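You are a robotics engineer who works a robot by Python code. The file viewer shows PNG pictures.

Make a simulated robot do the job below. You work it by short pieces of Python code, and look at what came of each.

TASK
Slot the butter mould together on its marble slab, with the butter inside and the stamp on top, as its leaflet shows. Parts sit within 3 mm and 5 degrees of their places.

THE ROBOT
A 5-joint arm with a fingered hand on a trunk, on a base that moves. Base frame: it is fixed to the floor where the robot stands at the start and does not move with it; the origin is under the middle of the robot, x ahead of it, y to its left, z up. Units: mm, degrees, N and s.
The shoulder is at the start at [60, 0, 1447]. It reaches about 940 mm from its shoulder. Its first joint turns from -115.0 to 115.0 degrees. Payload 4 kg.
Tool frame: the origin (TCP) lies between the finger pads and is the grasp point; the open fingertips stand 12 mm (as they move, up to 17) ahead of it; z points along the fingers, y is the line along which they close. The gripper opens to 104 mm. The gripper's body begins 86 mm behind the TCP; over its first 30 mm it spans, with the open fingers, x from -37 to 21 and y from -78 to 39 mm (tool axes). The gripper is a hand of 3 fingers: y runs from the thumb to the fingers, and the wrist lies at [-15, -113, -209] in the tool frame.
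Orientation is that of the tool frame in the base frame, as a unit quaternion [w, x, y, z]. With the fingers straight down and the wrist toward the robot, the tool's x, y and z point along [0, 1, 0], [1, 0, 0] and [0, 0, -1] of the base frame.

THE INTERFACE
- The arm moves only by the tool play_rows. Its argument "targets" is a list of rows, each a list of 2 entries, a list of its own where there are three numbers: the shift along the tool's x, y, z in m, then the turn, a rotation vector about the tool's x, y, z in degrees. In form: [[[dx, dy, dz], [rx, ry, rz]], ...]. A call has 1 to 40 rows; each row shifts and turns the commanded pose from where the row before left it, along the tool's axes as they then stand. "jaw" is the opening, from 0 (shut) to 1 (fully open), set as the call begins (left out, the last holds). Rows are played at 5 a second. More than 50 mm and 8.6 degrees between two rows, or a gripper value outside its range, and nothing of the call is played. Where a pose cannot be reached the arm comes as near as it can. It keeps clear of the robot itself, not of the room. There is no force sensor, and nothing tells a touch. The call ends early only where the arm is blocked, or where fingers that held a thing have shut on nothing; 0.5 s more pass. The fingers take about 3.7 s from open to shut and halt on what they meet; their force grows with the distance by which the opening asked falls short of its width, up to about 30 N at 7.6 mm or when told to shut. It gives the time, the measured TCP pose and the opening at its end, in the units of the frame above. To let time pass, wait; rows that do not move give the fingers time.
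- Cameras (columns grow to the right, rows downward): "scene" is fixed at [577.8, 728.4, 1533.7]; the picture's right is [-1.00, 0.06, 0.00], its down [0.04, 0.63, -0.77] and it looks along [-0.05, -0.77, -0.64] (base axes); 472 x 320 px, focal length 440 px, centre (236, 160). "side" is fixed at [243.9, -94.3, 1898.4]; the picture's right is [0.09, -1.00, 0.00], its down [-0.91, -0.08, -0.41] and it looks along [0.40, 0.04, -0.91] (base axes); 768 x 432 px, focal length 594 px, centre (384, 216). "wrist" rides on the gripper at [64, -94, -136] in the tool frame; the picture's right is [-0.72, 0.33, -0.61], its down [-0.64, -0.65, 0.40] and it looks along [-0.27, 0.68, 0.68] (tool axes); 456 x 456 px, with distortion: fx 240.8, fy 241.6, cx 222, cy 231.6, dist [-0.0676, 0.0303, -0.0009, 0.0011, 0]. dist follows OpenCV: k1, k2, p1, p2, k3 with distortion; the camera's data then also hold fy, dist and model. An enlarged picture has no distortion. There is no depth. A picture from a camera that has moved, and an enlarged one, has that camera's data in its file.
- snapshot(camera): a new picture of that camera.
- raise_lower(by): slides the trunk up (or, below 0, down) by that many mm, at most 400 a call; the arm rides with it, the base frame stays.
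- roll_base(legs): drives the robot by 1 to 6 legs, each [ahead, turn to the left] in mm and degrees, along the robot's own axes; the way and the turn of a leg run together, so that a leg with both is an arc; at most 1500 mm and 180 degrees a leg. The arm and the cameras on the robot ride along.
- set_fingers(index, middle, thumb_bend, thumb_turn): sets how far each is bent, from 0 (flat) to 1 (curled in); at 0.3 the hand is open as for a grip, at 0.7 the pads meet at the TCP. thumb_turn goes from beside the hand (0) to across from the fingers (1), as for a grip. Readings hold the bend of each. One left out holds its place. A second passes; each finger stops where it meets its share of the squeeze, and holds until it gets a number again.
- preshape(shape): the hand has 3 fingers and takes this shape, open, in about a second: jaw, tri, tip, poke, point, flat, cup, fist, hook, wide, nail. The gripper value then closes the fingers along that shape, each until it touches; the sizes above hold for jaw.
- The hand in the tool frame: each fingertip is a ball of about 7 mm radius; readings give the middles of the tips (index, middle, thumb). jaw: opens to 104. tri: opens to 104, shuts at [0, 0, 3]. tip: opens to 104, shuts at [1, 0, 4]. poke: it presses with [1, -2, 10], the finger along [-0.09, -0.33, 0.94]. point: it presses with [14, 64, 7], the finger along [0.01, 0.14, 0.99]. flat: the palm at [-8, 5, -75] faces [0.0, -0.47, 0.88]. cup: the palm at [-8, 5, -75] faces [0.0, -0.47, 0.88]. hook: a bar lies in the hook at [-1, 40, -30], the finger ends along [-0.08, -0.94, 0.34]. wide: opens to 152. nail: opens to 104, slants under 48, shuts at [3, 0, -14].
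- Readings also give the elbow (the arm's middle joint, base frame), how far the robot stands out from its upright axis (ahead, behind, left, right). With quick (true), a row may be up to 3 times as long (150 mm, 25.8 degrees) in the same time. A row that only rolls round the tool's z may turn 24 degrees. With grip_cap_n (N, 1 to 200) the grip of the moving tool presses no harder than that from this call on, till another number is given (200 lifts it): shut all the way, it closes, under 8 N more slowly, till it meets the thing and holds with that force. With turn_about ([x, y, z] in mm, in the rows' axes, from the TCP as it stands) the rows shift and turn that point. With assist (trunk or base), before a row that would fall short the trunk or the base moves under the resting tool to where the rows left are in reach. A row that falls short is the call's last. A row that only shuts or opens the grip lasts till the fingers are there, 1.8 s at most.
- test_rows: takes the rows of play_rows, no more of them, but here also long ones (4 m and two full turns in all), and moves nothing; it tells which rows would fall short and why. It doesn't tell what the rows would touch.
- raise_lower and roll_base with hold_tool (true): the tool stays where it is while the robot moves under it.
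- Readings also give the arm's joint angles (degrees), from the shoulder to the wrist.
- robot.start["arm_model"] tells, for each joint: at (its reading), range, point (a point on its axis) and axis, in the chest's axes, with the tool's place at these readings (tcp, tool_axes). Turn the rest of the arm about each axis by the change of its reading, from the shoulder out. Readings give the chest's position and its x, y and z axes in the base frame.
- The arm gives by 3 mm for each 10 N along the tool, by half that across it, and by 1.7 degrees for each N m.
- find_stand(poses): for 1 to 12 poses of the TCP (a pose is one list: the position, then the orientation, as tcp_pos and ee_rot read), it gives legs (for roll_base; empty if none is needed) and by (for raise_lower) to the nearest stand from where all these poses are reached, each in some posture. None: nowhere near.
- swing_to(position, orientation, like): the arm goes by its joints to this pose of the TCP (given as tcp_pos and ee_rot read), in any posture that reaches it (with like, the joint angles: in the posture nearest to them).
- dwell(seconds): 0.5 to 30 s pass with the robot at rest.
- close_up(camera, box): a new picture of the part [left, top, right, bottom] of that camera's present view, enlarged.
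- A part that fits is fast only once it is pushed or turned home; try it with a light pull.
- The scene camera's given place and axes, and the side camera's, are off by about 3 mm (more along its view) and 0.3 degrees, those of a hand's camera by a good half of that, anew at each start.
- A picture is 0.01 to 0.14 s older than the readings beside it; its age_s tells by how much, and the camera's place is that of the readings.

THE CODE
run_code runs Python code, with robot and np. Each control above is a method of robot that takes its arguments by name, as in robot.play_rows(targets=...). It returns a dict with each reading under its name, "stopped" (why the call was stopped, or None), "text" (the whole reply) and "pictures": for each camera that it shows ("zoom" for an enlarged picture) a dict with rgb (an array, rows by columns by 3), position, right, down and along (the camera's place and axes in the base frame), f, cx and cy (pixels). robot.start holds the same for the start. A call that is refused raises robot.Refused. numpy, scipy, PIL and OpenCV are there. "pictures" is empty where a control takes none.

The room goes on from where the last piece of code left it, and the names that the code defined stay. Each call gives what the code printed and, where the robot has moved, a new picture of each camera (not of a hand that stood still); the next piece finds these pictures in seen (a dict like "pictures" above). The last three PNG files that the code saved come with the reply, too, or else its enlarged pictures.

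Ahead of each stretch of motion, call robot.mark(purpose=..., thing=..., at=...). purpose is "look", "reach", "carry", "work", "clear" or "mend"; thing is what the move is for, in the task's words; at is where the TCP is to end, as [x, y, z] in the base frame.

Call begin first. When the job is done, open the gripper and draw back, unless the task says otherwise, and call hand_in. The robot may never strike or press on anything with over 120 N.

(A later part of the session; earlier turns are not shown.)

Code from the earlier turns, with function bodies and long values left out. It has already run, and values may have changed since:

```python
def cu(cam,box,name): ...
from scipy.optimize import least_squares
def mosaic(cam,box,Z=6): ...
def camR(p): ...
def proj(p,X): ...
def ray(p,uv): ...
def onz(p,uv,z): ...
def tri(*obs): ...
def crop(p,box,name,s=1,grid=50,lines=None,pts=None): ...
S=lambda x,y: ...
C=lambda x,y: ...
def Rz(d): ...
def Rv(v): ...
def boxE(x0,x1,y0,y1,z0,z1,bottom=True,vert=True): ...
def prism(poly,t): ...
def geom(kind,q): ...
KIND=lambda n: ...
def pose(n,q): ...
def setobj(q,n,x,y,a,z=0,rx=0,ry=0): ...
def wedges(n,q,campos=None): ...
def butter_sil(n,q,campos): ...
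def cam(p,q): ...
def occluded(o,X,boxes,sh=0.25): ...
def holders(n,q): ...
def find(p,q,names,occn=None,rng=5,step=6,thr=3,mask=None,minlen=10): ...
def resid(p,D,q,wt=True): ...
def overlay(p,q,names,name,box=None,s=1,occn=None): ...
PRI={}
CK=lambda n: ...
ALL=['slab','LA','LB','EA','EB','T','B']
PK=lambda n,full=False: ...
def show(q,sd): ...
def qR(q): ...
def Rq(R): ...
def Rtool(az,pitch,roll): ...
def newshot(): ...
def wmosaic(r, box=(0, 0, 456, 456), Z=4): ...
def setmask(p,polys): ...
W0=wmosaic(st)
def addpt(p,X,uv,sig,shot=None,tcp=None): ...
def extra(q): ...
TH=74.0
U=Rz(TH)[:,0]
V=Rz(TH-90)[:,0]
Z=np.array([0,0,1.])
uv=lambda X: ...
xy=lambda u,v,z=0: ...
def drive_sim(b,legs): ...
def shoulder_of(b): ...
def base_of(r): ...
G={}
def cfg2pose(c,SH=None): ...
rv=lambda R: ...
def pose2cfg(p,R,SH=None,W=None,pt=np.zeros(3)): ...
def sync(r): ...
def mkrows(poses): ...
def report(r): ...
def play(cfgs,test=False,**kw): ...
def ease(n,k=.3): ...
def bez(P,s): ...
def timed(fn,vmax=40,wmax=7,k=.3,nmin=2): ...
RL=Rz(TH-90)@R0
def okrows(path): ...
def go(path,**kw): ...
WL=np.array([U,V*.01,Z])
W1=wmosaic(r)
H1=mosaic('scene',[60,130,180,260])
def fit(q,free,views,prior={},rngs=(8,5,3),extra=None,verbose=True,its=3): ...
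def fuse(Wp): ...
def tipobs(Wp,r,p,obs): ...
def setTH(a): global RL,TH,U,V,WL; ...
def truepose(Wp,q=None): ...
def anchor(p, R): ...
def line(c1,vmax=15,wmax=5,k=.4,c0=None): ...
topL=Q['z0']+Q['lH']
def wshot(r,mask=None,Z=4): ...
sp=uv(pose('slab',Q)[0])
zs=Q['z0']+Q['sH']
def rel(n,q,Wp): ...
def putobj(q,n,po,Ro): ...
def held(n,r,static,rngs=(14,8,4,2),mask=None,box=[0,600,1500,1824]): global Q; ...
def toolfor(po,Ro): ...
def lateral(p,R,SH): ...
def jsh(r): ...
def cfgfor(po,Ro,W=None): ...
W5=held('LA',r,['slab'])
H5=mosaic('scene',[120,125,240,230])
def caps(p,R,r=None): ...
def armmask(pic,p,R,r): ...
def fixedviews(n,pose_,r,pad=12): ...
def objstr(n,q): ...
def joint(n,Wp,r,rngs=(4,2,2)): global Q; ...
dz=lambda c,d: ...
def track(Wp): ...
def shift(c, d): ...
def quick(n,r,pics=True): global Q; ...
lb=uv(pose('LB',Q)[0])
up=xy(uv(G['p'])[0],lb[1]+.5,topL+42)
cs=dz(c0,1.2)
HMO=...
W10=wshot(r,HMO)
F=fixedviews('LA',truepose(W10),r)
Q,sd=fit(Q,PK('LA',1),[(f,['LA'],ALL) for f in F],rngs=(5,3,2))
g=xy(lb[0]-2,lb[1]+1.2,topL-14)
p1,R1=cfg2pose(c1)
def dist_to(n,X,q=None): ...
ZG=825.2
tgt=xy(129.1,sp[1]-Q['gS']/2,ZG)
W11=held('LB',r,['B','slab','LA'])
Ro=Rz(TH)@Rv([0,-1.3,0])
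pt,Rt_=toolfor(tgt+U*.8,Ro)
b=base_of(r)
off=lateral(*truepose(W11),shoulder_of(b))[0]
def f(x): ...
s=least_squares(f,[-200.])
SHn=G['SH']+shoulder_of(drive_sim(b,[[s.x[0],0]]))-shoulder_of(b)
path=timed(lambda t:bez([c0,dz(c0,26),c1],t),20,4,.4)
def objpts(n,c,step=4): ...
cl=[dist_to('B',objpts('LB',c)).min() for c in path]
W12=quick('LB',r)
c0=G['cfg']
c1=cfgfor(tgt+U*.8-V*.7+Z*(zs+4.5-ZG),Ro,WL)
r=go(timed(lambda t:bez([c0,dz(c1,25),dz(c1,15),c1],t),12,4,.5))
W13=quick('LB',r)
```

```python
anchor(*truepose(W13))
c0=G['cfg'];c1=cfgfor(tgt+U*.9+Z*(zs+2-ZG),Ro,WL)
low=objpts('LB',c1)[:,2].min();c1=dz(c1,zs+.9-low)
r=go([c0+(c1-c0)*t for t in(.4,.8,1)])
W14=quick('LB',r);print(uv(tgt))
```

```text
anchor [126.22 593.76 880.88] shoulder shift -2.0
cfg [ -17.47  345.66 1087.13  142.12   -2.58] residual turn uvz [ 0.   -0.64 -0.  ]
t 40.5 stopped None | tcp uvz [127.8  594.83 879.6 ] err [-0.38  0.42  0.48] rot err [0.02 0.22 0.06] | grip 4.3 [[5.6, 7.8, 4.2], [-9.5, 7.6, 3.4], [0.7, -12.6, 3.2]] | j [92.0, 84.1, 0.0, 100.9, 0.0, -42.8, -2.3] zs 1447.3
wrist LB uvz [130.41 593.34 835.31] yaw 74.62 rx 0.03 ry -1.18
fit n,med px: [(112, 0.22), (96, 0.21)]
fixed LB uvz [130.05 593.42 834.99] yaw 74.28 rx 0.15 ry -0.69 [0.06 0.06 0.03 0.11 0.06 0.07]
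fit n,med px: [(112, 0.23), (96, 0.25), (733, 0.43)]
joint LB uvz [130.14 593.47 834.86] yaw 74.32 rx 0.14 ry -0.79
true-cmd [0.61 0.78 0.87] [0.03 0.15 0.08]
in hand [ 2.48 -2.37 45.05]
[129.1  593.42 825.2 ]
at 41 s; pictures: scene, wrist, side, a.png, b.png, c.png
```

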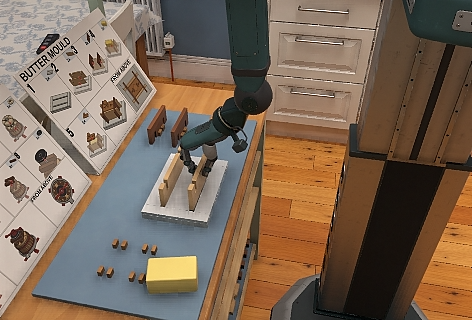

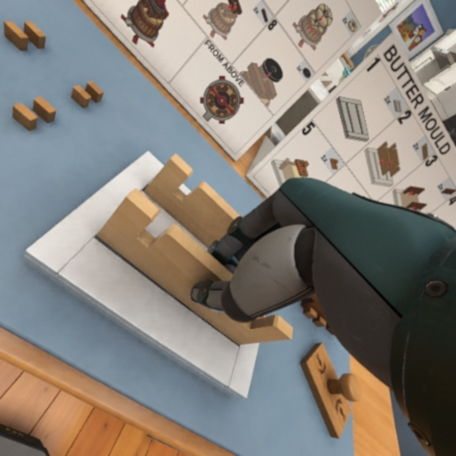

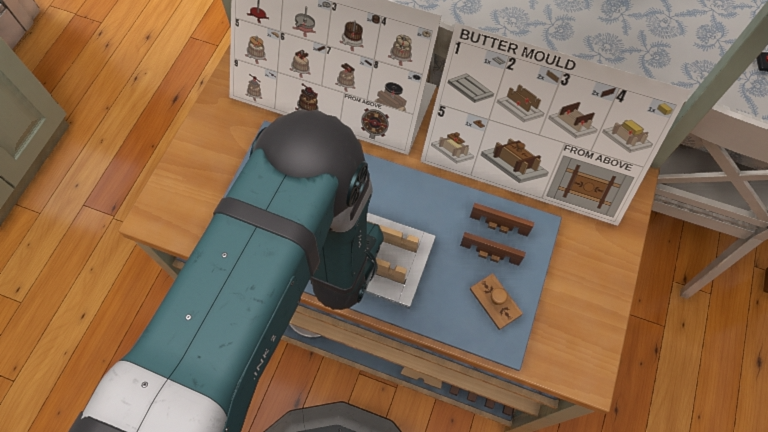

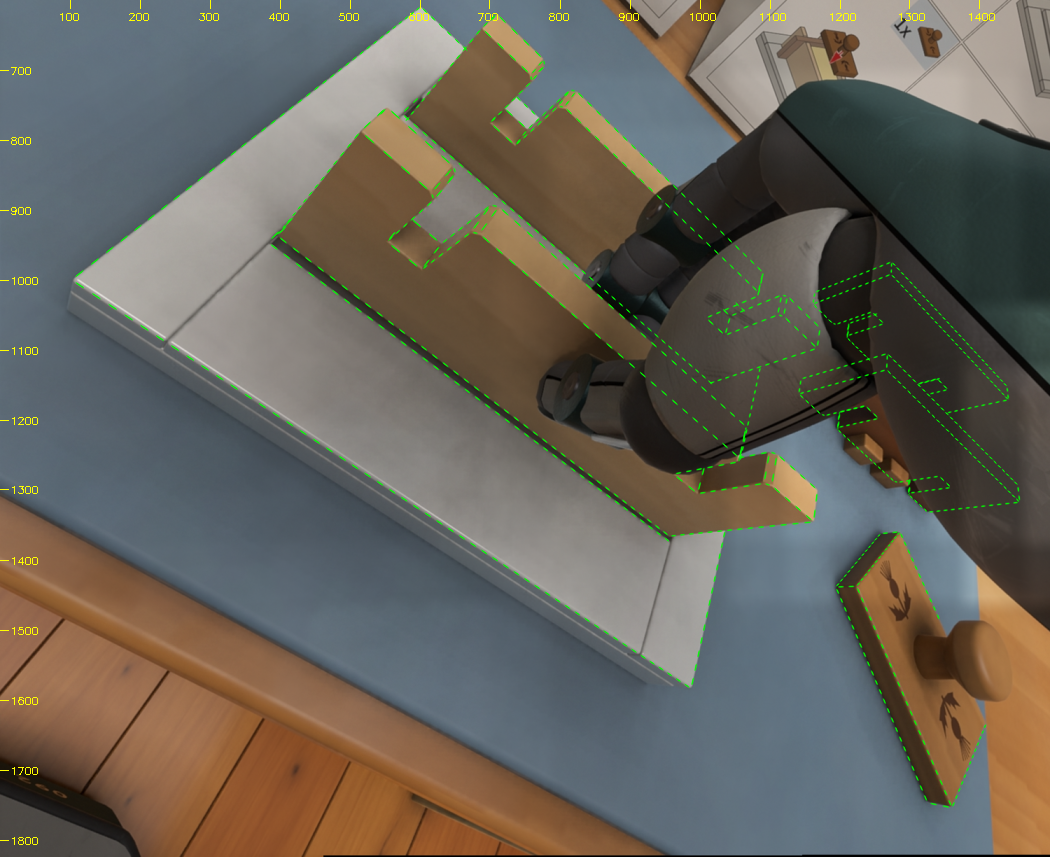

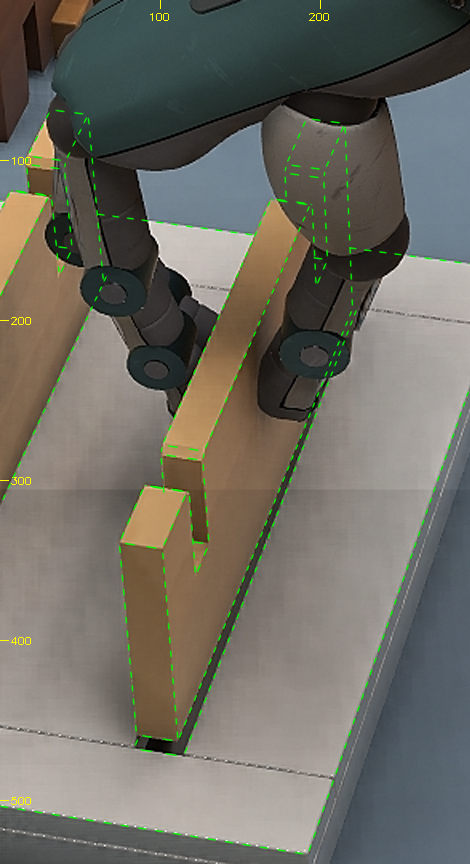

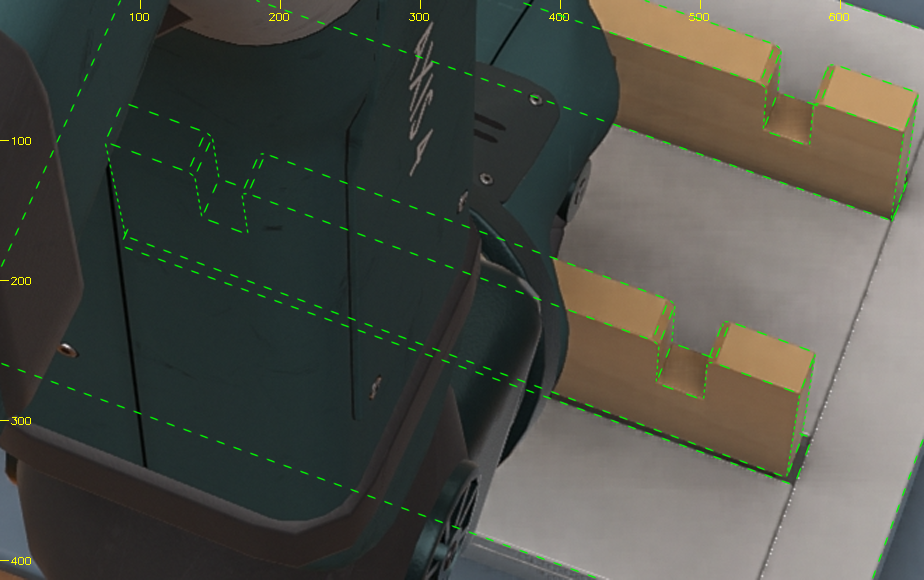

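```python
c0=G['cfg']
r=go([shift(c0,d) for d in[(-.2,-.1,-.7),(-.4,-.1,-2),(-.5,-.1,-3.6),(-.6,-.1,-5)]])
W15=quick('LB',r)
zb=pose('LB',Q)[0][2]
if zb<zs-1.5:
    d=zb-ZG+1.2;c0=G['cfg'];du=np.clip(128.9-uv(pose('LB',Q)[0])[0]-Q['LB.ry']*.7,-1,1);print(d,du)
    r=go([shift(c0,(du*min(1,2*t),0,-d*t)) for t in(.15,.45,.75,.93,1)])
    W16=quick('LB',r)
```

```text
t 41.5 stopped None | tcp uvz [127.85 595.02 876.3 ] err [0.28 0.71 2.18] rot err [0.02 0.22 0.13] | grip 4.3 [[5.6, 7.8, 4.2], [-9.5, 7.6, 3.4], [0.7, -12.6, 3.2]] | j [92.0, 84.9, 0.0, 100.2, 0.0, -42.8, -2.3] zs 1447.2
wrist LB uvz [130.3  593.14 830.94] yaw 74.65 rx -0.03 ry -1.23
fit n,med px: [(109, 0.38), (90, 0.27)]
fixed LB uvz [129.95 593.29 830.43] yaw 74.32 rx 0.02 ry -0.74 [0.07 0.06 0.03 0.11 0.07 0.08]
fit n,med px: [(109, 0.38), (90, 0.3), (725, 0.51)]
joint LB uvz [130.   593.33 830.39] yaw 74.34 rx -0.00 ry -0.80
true-cmd [1.15 0.79 1.41] [-0.07  0.2   0.1 ]
in hand [ 2.37 -2.5  45.06]
6.387882887769774 -0.5436276152832012
t 42.6 stopped None | tcp uvz [126.28 595.35 870.5 ] err [-0.75  1.04  2.77] rot err [0.08 0.13 0.04] | grip 4.3 [[5.6, 7.8, 4.2], [-11.6, 7.5, 4.0], [0.7, -12.6, 3.2]] | j [92.2, 85.8, 0.0, 99.1, 0.0, -42.7, -2.5] zs 1447.3
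wrist LB uvz [128.46 593.51 825.66] yaw 74.44 rx 0.43 ry -0.28
fit n,med px: [(83, 0.24), (78, 0.26)]
fixed LB uvz [128.22 593.49 825.22] yaw 74.10 rx 0.68 ry 0.12 [0.12 0.11 0.05 0.15 0.11 0.12]
fit n,med px: [(83, 0.23), (78, 0.27), (699, 0.45)]
joint LB uvz [128.27 593.56 825.2 ] yaw 74.13 rx 0.61 ry 0.07
true-cmd [0.35 0.96 2.19] [ 0.07  0.16 -0.04]
in hand [ 1.99 -2.32 44.66]
at 43 s; pictures: scene, wrist, side, a.png, b.png, c.png
```

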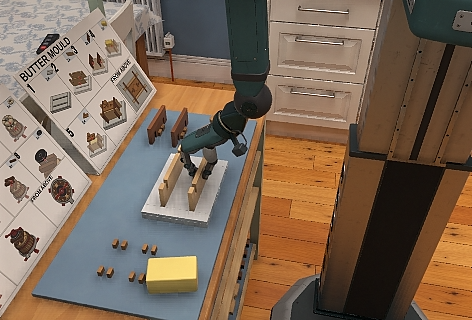

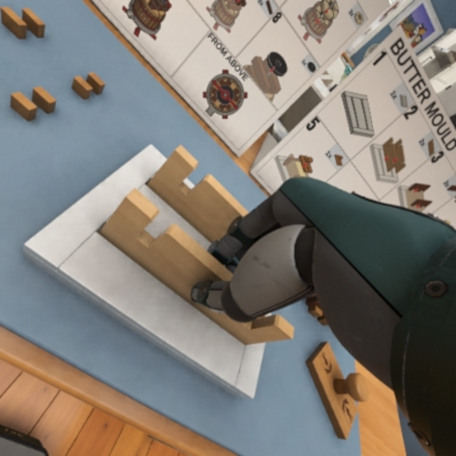

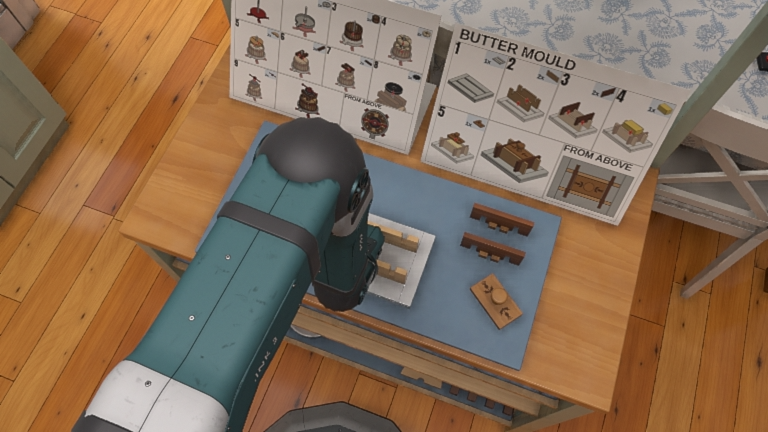

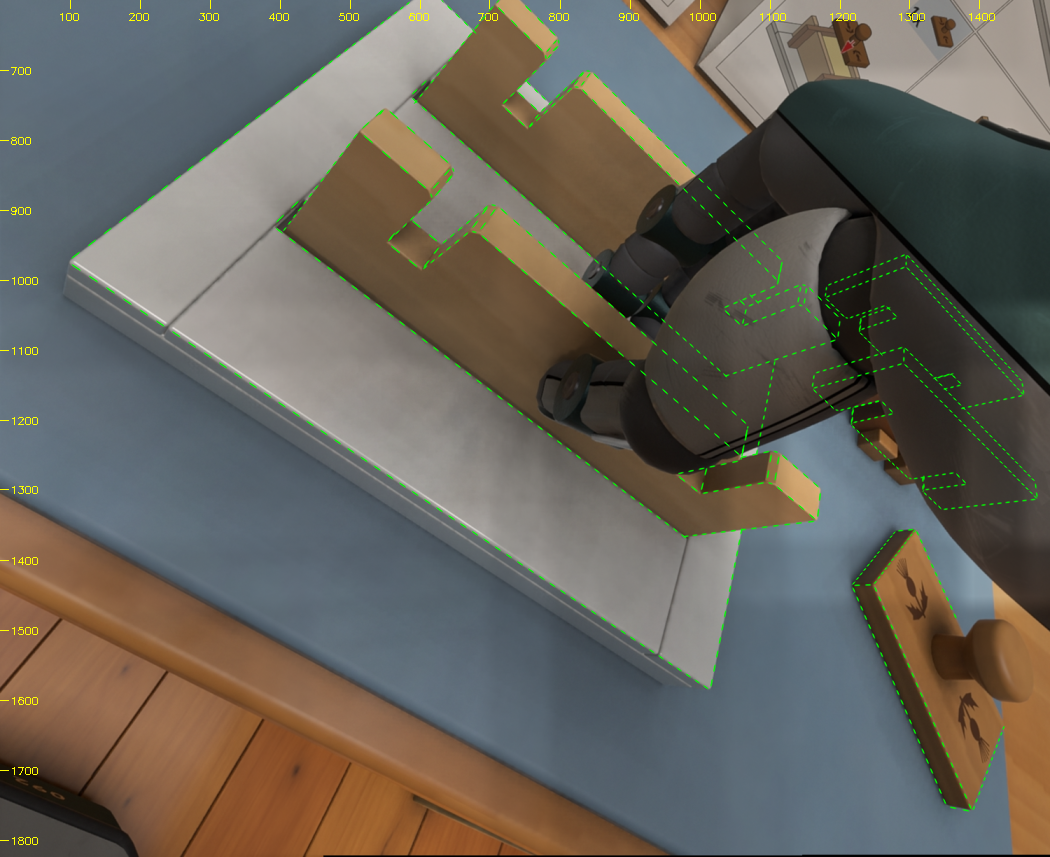

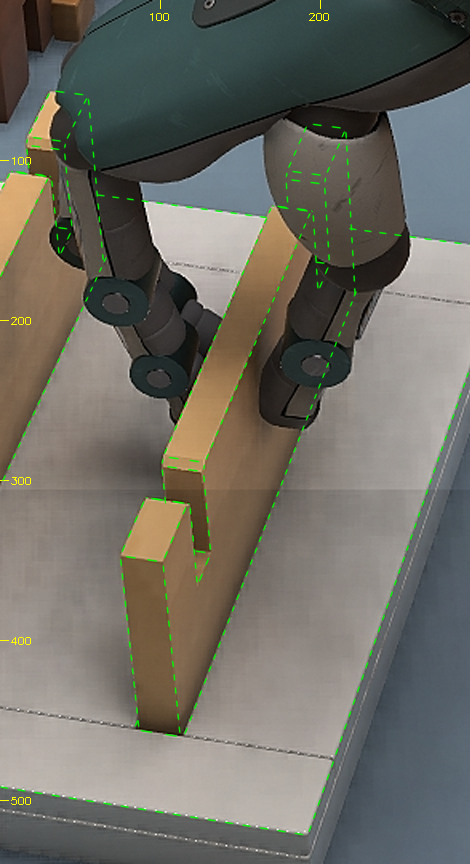

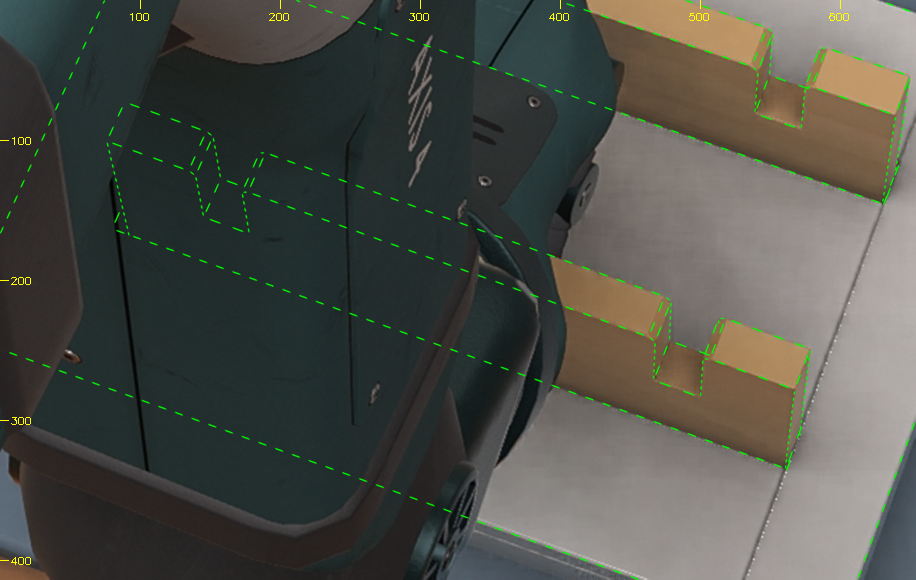

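```python
p5,R5=truepose(W5)
for nm,a,b_ in[('DIP',(384,376),(599,271)),('PIP',(333,308),(655,210)),('thumbIP',(531,354),(569,387)),('thumbMCP',(566,238),(683,412))]:
    X,e=tri((cam(H5,Q),np.array(a)/1.5),(cam(W5,Q),np.array(b_)/.7+[0,600]));print(nm,(X-p5)@R5,e)
p1_,R1_=truepose(W1)
for nm,a,b_ in[('DIP',(215,888),(616,162)),('PIP',(158,815),(676,102)),('thumbIP',(533,902),(548,373))]:
    X,e=tri((cam(H1,Q),np.array(a)/1.5),(cam(W1,Q),np.array(b_)/.7+[0,700]));print(nm,(X-p1_)@R1_,e)
T1=mosaic('side',[100,215,300,345],4);crop(T1,[0,0,800,520],'a.png',1.3,100)
T2=mosaic('scene',[200,85,340,320],4);crop(T2,[0,0,560,940],'b.png',1,100)
crop(W0,[400,550,1000,1250],'c.png',1.3,100)
for n in ALL:print(objstr(n,Q))
```

```text
DIP [12.59 16.35 -8.17] [0.30438976131459733, 0.30438976131477197]
PIP [ 15.26  24.68 -31.94] [0.31279006395552456, 0.3127900639556397]
thumbIP [  9.28 -22.1  -15.92] [0.15262687606558403, 0.15262687606567288]
thumbMCP [  2.19 -32.94 -49.94] [0.741945204431668, 0.7419452044319077]
DIP [10.96 36.27 -5.12] [1.1034295142844286, 1.103429514284409]
PIP [ 14.7   40.88 -32.32] [0.005275568807252696, 0.005275568807042024]
thumbIP [  8.68 -36.51 -17.07] [0.328564102426019, 0.3285641024259672]
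slab uvz [129.61 626.91 811.19] yaw 74.59 rx 0.00 ry 0.00
LA uvz [128.67 660.15 825.45] yaw 74.82 rx -0.02 ry 0.06
LB uvz [128.27 593.56 825.2 ] yaw 74.13 rx 0.61 ry 0.07
EA uvz [-85.31 776.8  811.19] yaw 74.62 rx 0.00 ry 0.00
EB uvz [-85.31 711.82 811.19] yaw 74.60 rx 0.00 ry 0.00
T uvz [-122.51  621.79  811.19] yaw 37.43 rx 0.00 ry 0.00
B uvz [379.23 581.47 811.19] yaw -0.10 rx 0.00 ry 0.00
at 43 s; pictures: a.png, b.png, c.png
```

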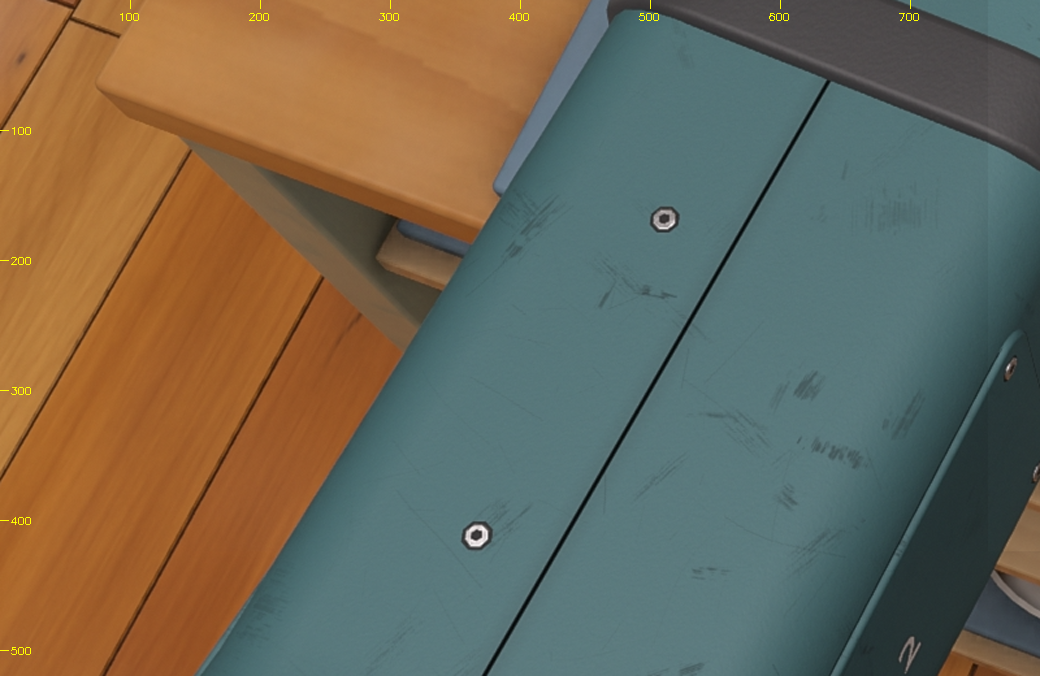

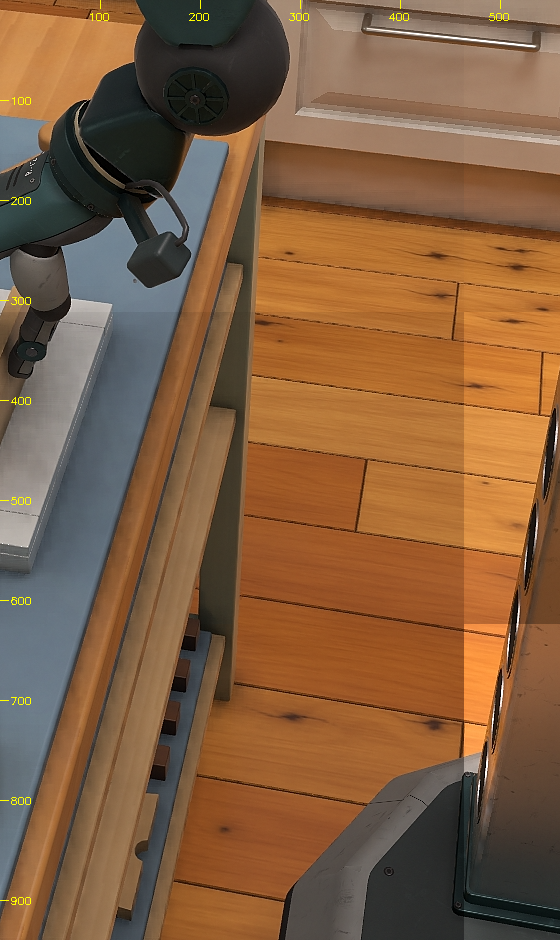

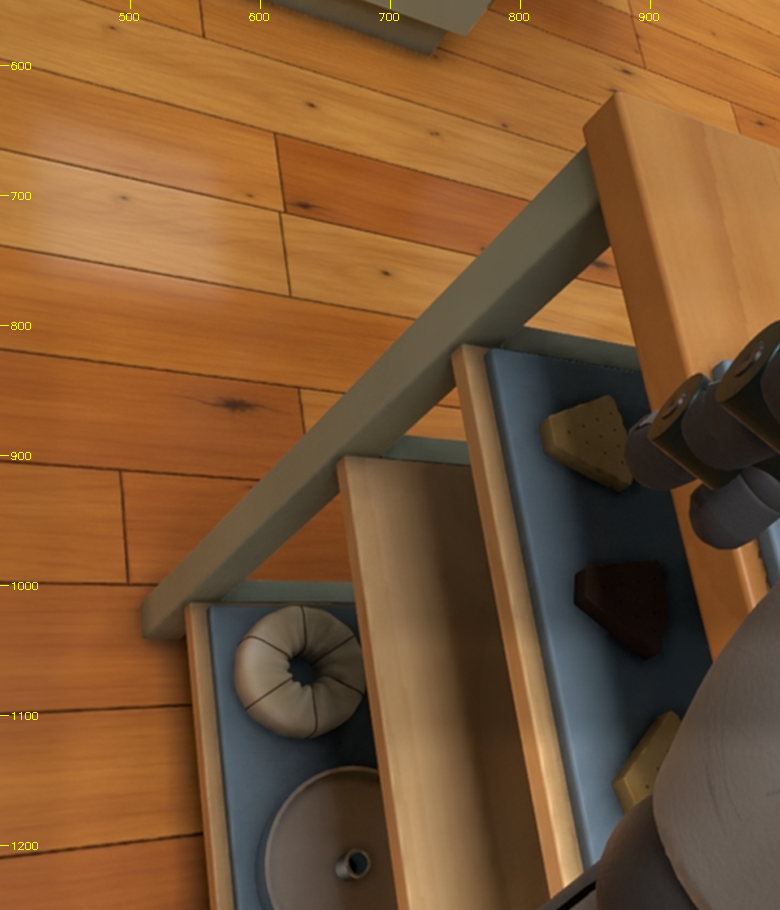

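```python
print('leg',uv(onz(cam(W0,Q),(511,1040),0)),uv(onz(cam(T2,Q),(229,701),0)))
c0=G['cfg'];cs=dz(c0,1.2);c1=dz(c0,70)
robot.mark(purpose='clear',thing='second long side board',at=cfg2pose(c1)[0].tolist())
r=go([dz(c0,.8),cs,cs]+timed(lambda s:cs+(c1-cs)*s,18,4,.4),jaw=0.3)
PHI=36.
RE=Rv(V*-PHI)@RL
if (RE[:,2]@U)>0:RE=Rv(V*PHI)@RL
def graspE(n):
    e=uv(pose(n,Q)[0]);return xy(e[0]-4,e[1]+1.0,Q['z0']+Q['eH']-12)
g=graspE('EB');print(uv(RE[:,2]),lateral(g,RE,G['SH']))
robot.mark(purpose='reach',thing='first end board',at=g.tolist())
r=robot.raise_lower(by=-245,hold_tool=True);print(r['text']);sync(r)
def meas(names,r,full=True,rngs=(5,3,2),pad=12):
    global Q
    F=fixedviews(names,(np.array(r['tcp_pos']),qR(r['ee_rot'])),r,pad)
    Q,sd=fit(Q,sum([PK(n,full and n!='slab') for n in names],[]),[(f,names,ALL) for f in F],rngs=rngs)
    for n in names:print(objstr(n,Q),'sd',np.round([sd[k] for k in sd if k.startswith(n+'.')],2))
    overlay(F[0],Q,names,'b.png',None,1.3,ALL);overlay(F[1],Q,names,'c.png',None,1.1,ALL);return F
F=meas(['LA','LB'],r)
b=base_of(r)
def f(x):
    e=drive_sim(b,[x]);return [lateral(g,RE,shoulder_of(e))[0]-1,e[2]-(TH-19.5)]
s=least_squares(f,[200.,0]);print(s.x,uv(b),uv(drive_sim(b,[s.x])))
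```

```text
leg [587.95 512.91   0.  ] [-330.15  510.77    0.  ]
t 45.6 stopped None | tcp uvz [127.41 594.93 938.4 ] err [0.38 0.62 0.67] rot err [0.15 0.04 0.04] | grip 30.7 [[5.2, 23.0, 4.3], [-11.7, 23.5, 4.2], [1.2, -24.6, 3.1]] | j [92.2, 74.2, 0.0, 110.2, 0.0, -42.2, -2.5] zs 1447.2
[-0.59 -0.   -0.81] (np.float64(200.61674327411205), np.float64(435.73230380883234), np.float64(-53.368771454116526))
clock: 47.7
tcp_pos: [607.3, -36.5, 938.9]
ee_rot: [0.013, 0.796, 0.604, -0.006]
grip_width: 30.7
shape: jaw
bend: [0.58, 0.58, 0.58, 1.0]
fingertips: [[5.2, 23.0, 4.3], [-11.7, 23.5, 4.2], [1.2, -24.6, 3.1]]
joint angles: [92.2, 73.3, 0.0, 110.9, 0.0, -42.0, -2.4]
elbow: [481.0, -10.9, 1503.1]
out of reach, approached as far as the arm can: row 1
trunk travel left (down, up): [-955.0, 35.0]
robot x, y, heading: [148.3, 35.2, 74.4]
stands out: [286.0, 286.0, 326.0, 523.0]
chest position: [145.8, 32.4, 1442.7]
chest axes: [[0.2643, 0.9645, 0.0], [-0.9645, 0.2643, 0.0001], [0.0001, 0.0, 1.0]]
fit n,med px: [(323, 0.23), (185, 0.26)]
LA uvz [128.78 660.45 825.09] yaw 74.84 rx -0.09 ry -0.02 sd [0.07 0.05 0.02 0.06 0.09 0.05]
LB uvz [128.38 593.59 825.07] yaw 74.17 rx -0.10 ry 0.02 sd [0.08 0.06 0.03 0.08 0.1  0.06]
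[216.14 -19.59] [ 71.67 132.78  74.68] [283.67 169.04  55.09]
at 48 s; pictures: scene, wrist, side, b.png, c.png
```

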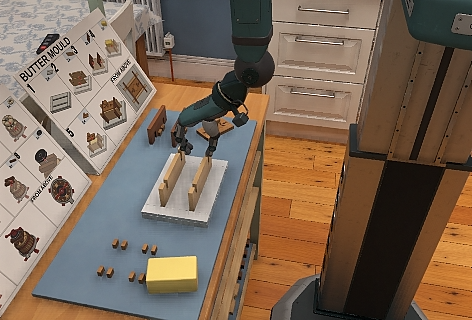

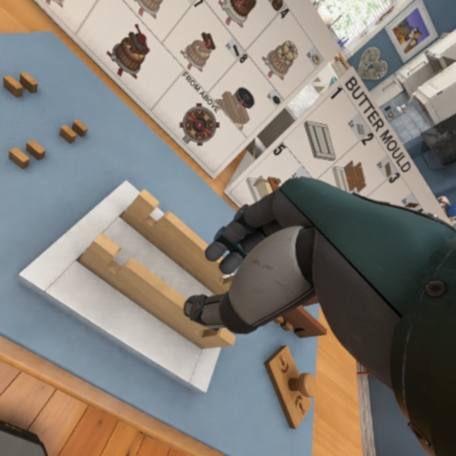

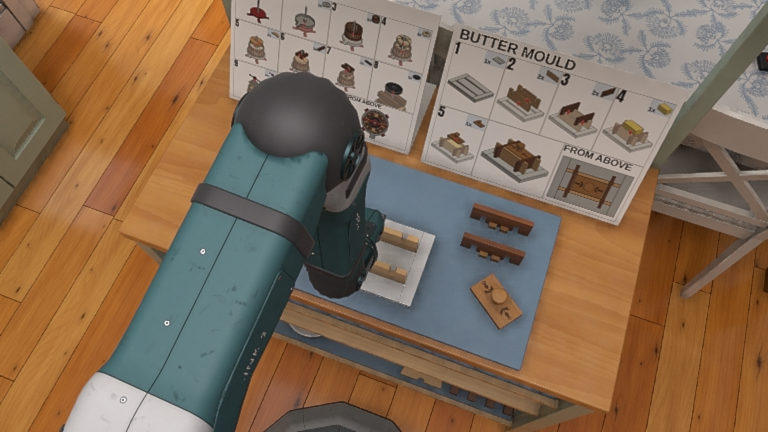

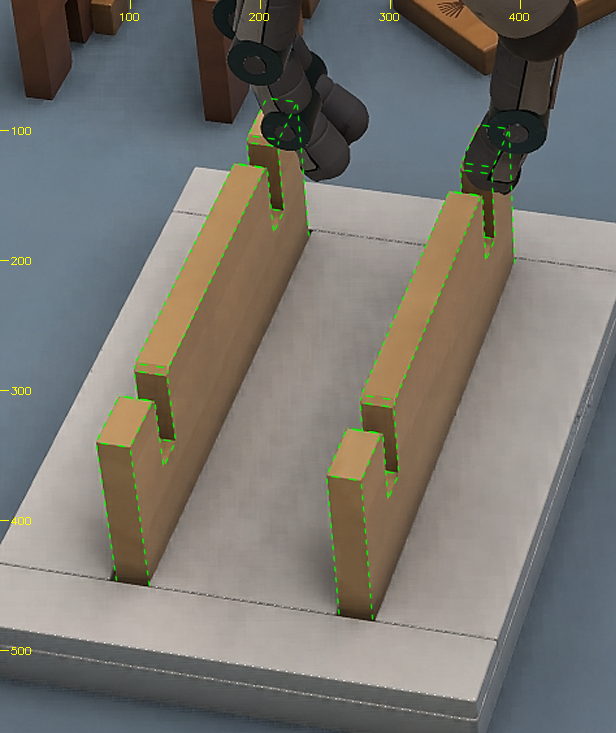

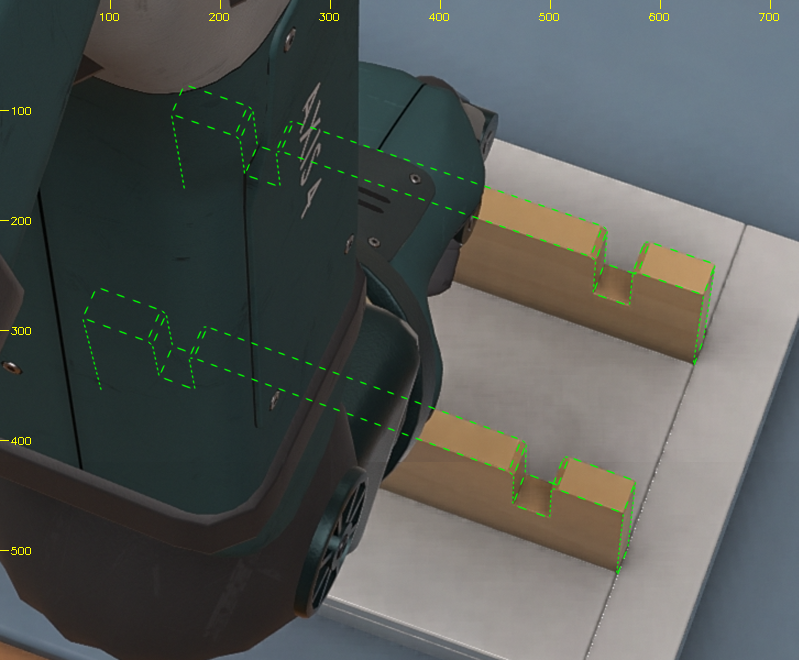

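```python
print(robot.test_rows(targets=mkrows([cfg2pose(dz(G['cfg'],d)) for d in(0,5,40,80,120,160,200,245)]))['text'])
def f(x):
    e=drive_sim(b,[[x[0],0],[60,x[1]]]);return [lateral(g,RE,shoulder_of(e))[0]-1,e[2]-(TH-19)]
s=least_squares(f,[150.,0]);legs=[[float(s.x[0]),0],[60,float(s.x[1])]];e=drive_sim(b,legs);print(legs,uv(e),lateral(g,RE,shoulder_of(e)))
r=robot.roll_base(legs=legs);print(r['text']);sync(r)
print(uv(G['base']),lateral(g,RE,G['SH']),jsh(r))
c1=pose2cfg(g,RE,W=WL);print(c1,uv(rv(cfg2pose(c1)[1]@RE.T)),np.hypot(c1[1],c1[2]-G['zs']))
```

```text
every row is in reach
fingertips at the last pose, as now bent (base frame): [[631.0, -36.0, 1180.0], [626.0, -53.0, 1181.0], [584.0, -30.0, 1181.0]]
[[174.14930577359584, 0], [60, -19.08945950789193]] [304.73 142.32  55.59] (np.float64(1.000000000000013), np.float64(554.1160754686061), np.float64(-53.368771454116526))
clock: 50.5
tcp_pos: [633.2, 44.8, 939.4]
ee_rot: [0.011, 0.884, 0.467, -0.008]
grip_width: 30.7
shape: jaw
bend: [0.58, 0.58, 0.58, 1.0]
fingertips: [[5.2, 23.0, 4.3], [-11.7, 23.5, 4.2], [1.2, -24.6, 3.1]]
joint angles: [92.1, 73.4, 0.0, 110.8, 0.0, -41.9, -2.4]
elbow: [521.5, 108.2, 1501.8]
trunk travel left (down, up): [-955.0, 35.0]
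robot x, y, heading: [214.6, 255.5, 56.1]
stands out: [286.0, 286.0, 326.0, 523.0]
chest position: [215.7, 257.1, 1443.5]
chest axes: [[0.559, 0.8291, -0.0004], [-0.8291, 0.559, 0.0001], [0.0003, 0.0002, 1.0]]
[304.27 139.29  56.01] (np.float64(3.3733098674215243), np.float64(556.6383751886103), np.float64(-53.368771454116526)) 1.7664748998645194
[ -53.12  557.36 1029.48  130.48  -49.98] [-0.    0.38  0.  ] 694.3099453159372
at 51 s; pictures: scene, wrist, side
```

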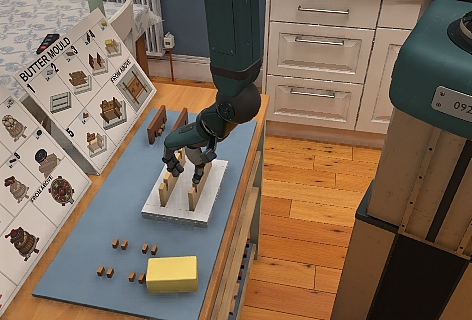

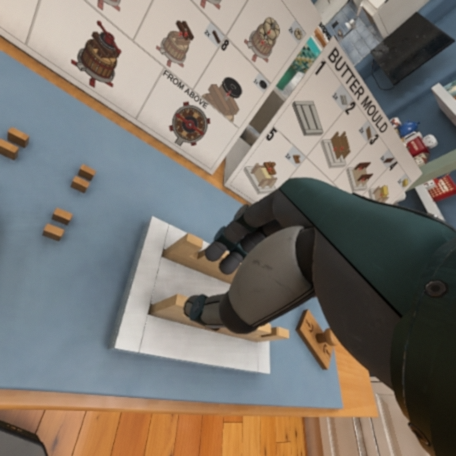

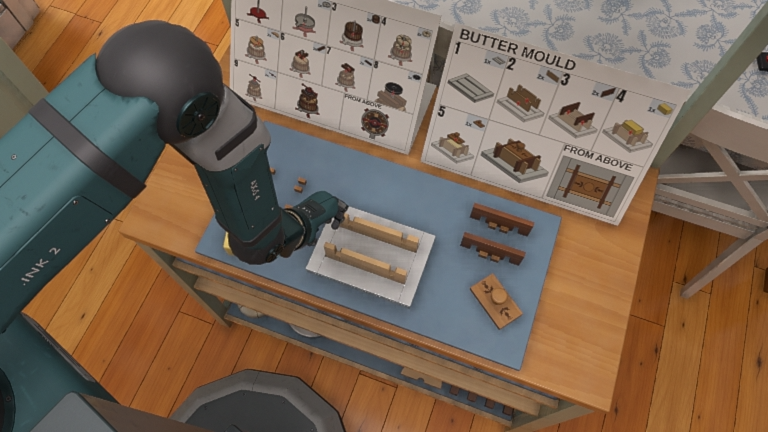

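```python
cg=c1;c0=G['cfg'];c1=dz(cg,42+115)
path=timed(lambda s:bez([c0,dz((c0+c1)/2,8),c1],s),40,7,.3)
print(np.array([uv(cfg2pose(c)[0]) for c in path]))
r=go(path)
r=robot.raise_lower(by=-115);print(r['text']);sync(r)
W17=wshot(r,HMO)
Q,sd=fit(Q,CK(W17['shot']),[(W17,['EA','EB','T'],ALL)],PRI,rngs=(12,6,3,2));show(Q,sd);track(W17)
print(uv(truepose(W17)[0]),uv(g),uv(rv(truepose(W17)[1]@RE.T)))
overlay(W17,Q,ALL,'a.png',[0,600,1500,1824],.7)
```

```text
[[ 204.23  603.51  941.5 ]
 [ 183.67  616.82  947.25]
 [ 153.6   634.29  955.16]
 [ 120.15  651.27  963.41]
 [  85.74  666.34  971.43]
 [  50.51  679.52  979.24]
 [  14.6   690.83  986.88]
 [ -21.87  700.29  994.36]
 [ -56.14  707.43 1001.18]
 [ -80.5   711.54 1005.93]
 [ -89.31  712.82 1007.62]]
t 53.2 stopped None | tcp uvz [ -88.61  712.89 1007.5 ] err [ 0.7   0.07 -0.12] rot err [-0.07 -0.02  0.07] | grip 30.7 [[5.2, 23.0, 4.3], [-11.7, 23.5, 4.2], [1.2, -24.6, 3.1]] | j [109.2, 79.1, 0.0, 69.7, 0.0, -18.5, -50.0] zs 1443.5
clock: 55.1
tcp_pos: [663.2, -276.8, 893.0]
ee_rot: [0.187, 0.757, 0.577, -0.243]
grip_width: 30.7
shape: jaw
bend: [0.58, 0.58, 0.58, 1.0]
fingertips: [[5.2, 23.0, 4.3], [-11.7, 23.5, 4.2], [1.2, -24.6, 3.1]]
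joint angles: [109.2, 78.8, 0.0, 69.9, 0.0, -18.5, -50.1]
elbow: [452.7, 37.2, 1354.6]
trunk travel left (down, up): [-840.0, 150.0]
robot x, y, heading: [214.6, 255.5, 56.1]
stands out: [286.0, 286.0, 326.0, 725.0]
chest position: [216.3, 255.0, 1326.3]
chest axes: [[0.5589, 0.8292, 0.0], [-0.8292, 0.5589, 0.0001], [0.0, -0.0001, 1.0]]
fit n,med px: [(790, 0.6)]
sh18.p0=1.46(0.07)  sh18.p1=1.50(0.08)  sh18.p2=0.68(0.08)  sh18.r0=-0.08(0.05)  sh18.r1=-0.06(0.05)  sh18.r2=0.14(0.03)
true-cmd [ 2.82  0.55 -0.13] [-0.13  0.01  0.23]
[-87.75 713.47 892.87] [-89.31 712.82 850.62] [-0.24  0.23  0.23]
at 55 s; pictures: scene, wrist, side, a.png
```

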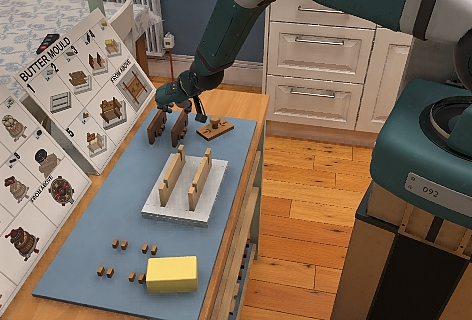

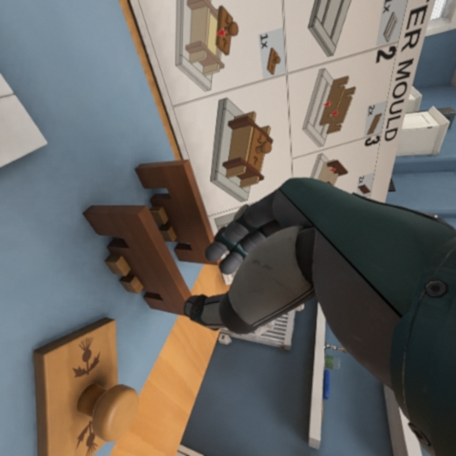

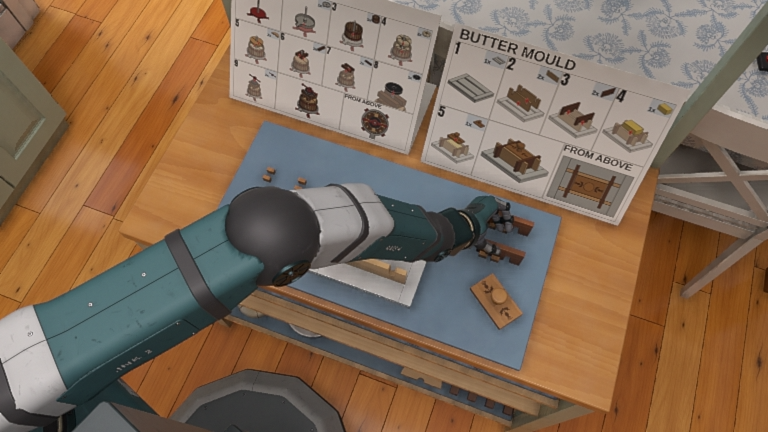

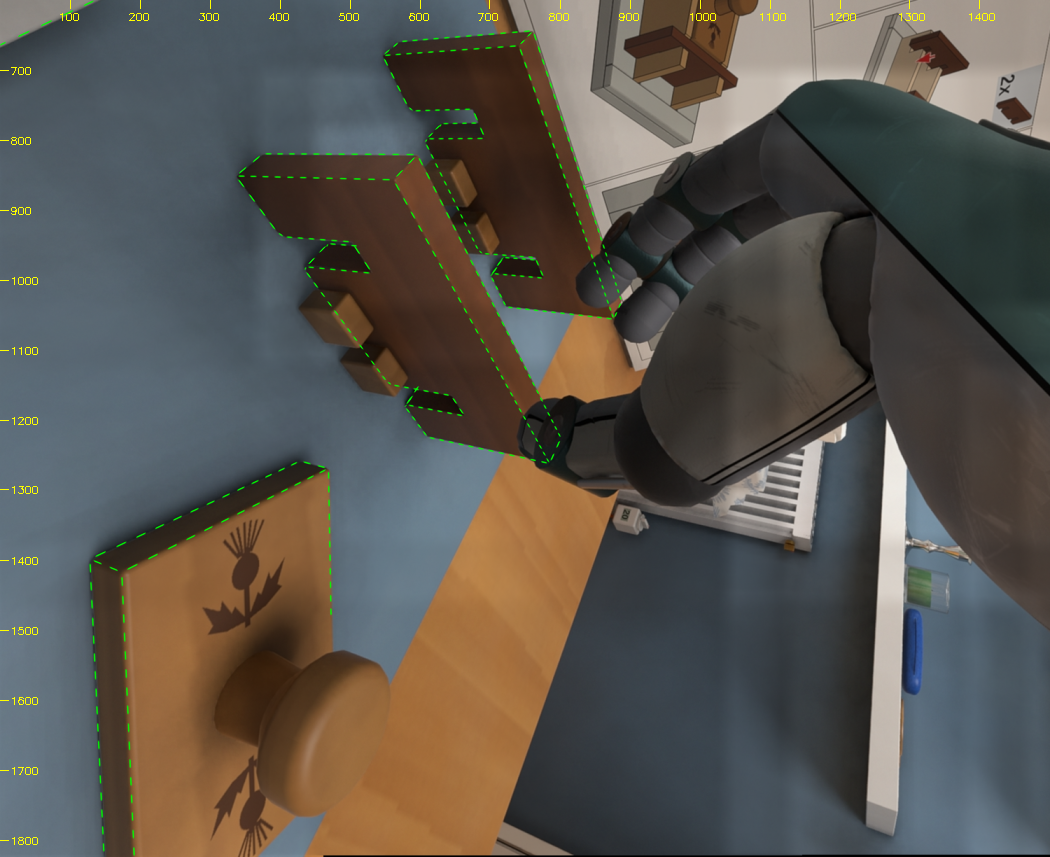

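```python
anchor(*truepose(W17))
c1=pose2cfg(g,RE,W=WL);c0=G['cfg'];p1,R1=cfg2pose(c1);print(c0,c1)
r=go(timed(lambda s:bez([c0,dz(c1,28),c1],s),13,5,.4))
assert np.linalg.norm(np.array(r['tcp_pos'])-g)<4.5
r=play([G['cfg']]*2,jaw=0,grip_cap_n=12)
assert 2<r['grip_width']<11
def notch(n,side):
    p,R=pose(n,Q);return p+R@[side*Q['lS']/2,0,Q['lH']]
def etarget(side):
    a,b=notch('LA',side),notch('LB',side);m=(a+b)/2;d=b-a
    return np.array([m[0],m[1],zs]),np.degrees(np.arctan2(d[1],d[0])),m[2]
tgt,ta,ztop=etarget(1);print(uv(tgt),ta,ztop)
robot.mark(purpose='carry',thing='first end board',at=(tgt+Z*39+V*4).tolist())
G['rel']=(R1.T@(pose('EB',Q)[0]-p1),R1.T@Rz(TH))
c0=G['cfg']
r=go([dz(c0,d) for d in(2,7,14,24,38,55,72,87,97,101)])
G['static']=['EA','T']
W18=held('EB',r,['EA','T'],rngs=(20,12,6,3,2));F=joint('EB',W18,r);track(W18)
```

```text
anchor [-87.75 713.47 892.87] shoulder shift -1.2
[ -52.86  554.99 1070.99  130.2   -49.93] [ -52.99  556.69 1029.82  130.59  -49.79]
t 56.4 stopped None | tcp uvz [-90.41 711.63 851.  ] err [-1.1  -1.2   0.38] rot err [ 0.44 -0.09 -0.  ] | grip 30.7 [[5.2, 23.0, 4.3], [-11.7, 23.5, 4.2], [1.2, -24.6, 3.1]] | j [109.4, 85.8, 0.0, 62.7, 0.0, -17.6, -50.2] zs 1326.3
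t 58.2 stopped None | tcp uvz [-90.19 711.67 851.3 ] err [-0.88 -1.16  0.68] rot err [ 0.44 -0.09 -0.  ] | grip 2.7 [[6.1, 9.2, 3.8], [-10.5, 8.6, 4.2], [0.2, -11.5, 3.5]] | j [109.4, 85.8, 0.0, 62.8, 0.0, -17.7, -50.2] zs 1326.3
[182.08 627.   832.36] 164.8980801629822 884.4768171588806
t 60.7 stopped None | tcp uvz [-89.01 712.17 950.7 ] err [ 0.29 -0.65 -0.92] rot err [ 0.37 -0.    0.02] | grip 2.9 [[6.1, 9.2, 3.8], [-11.2, 8.3, 3.4], [0.2, -11.5, 3.5]] | j [109.2, 70.0, 0.0, 76.6, 0.0, -15.7, -50.1] zs 1326.3
fit n,med px: [(376, 0.24)]
sh19.p0=0.73(0.22)  sh19.p1=0.96(0.21)  sh19.p2=0.58(0.13)  sh19.r0=-0.01(0.08)  sh19.r1=-0.07(0.07)  sh19.r2=0.02(0.05)
fit n,med px: [(232, 0.42)]
EB.x=665.26(0.11)  EB.y=-270.12(0.22)  EB.a=71.86(0.09)  EB.z=101.11(0.22)  EB.rx=-1.77(0.20)  EB.ry=-0.62(0.09)
tcp [-88.3  712.53 951.29] obj [-83.58 713.12 912.3 ] in hand [26.45  0.8  29.03] changed [ 0.32  1.8  -0.77] [-0.1   0.57  3.47]
wrist EB uvz [-83.58 713.12 912.3 ] yaw 71.86 rx -1.77 ry -0.62
fit n,med px: [(64, 0.16), (81, 0.05)]
fixed EB uvz [-83.85 713.64 911.74] yaw 71.86 rx -1.65 ry -0.79 [0.07 0.05 0.06 0.14 0.07 0.1 ]
fit n,med px: [(65, 0.14), (80, 0.05), (597, 0.4)]
joint EB uvz [-83.89 713.54 911.93] yaw 71.78 rx -1.64 ry -0.63
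true-cmd [ 0.88 -0.04 -0.45] [0.36 0.03 0.04]
at 61 s; pictures: scene, wrist, side, a.png, b.png, c.png
```

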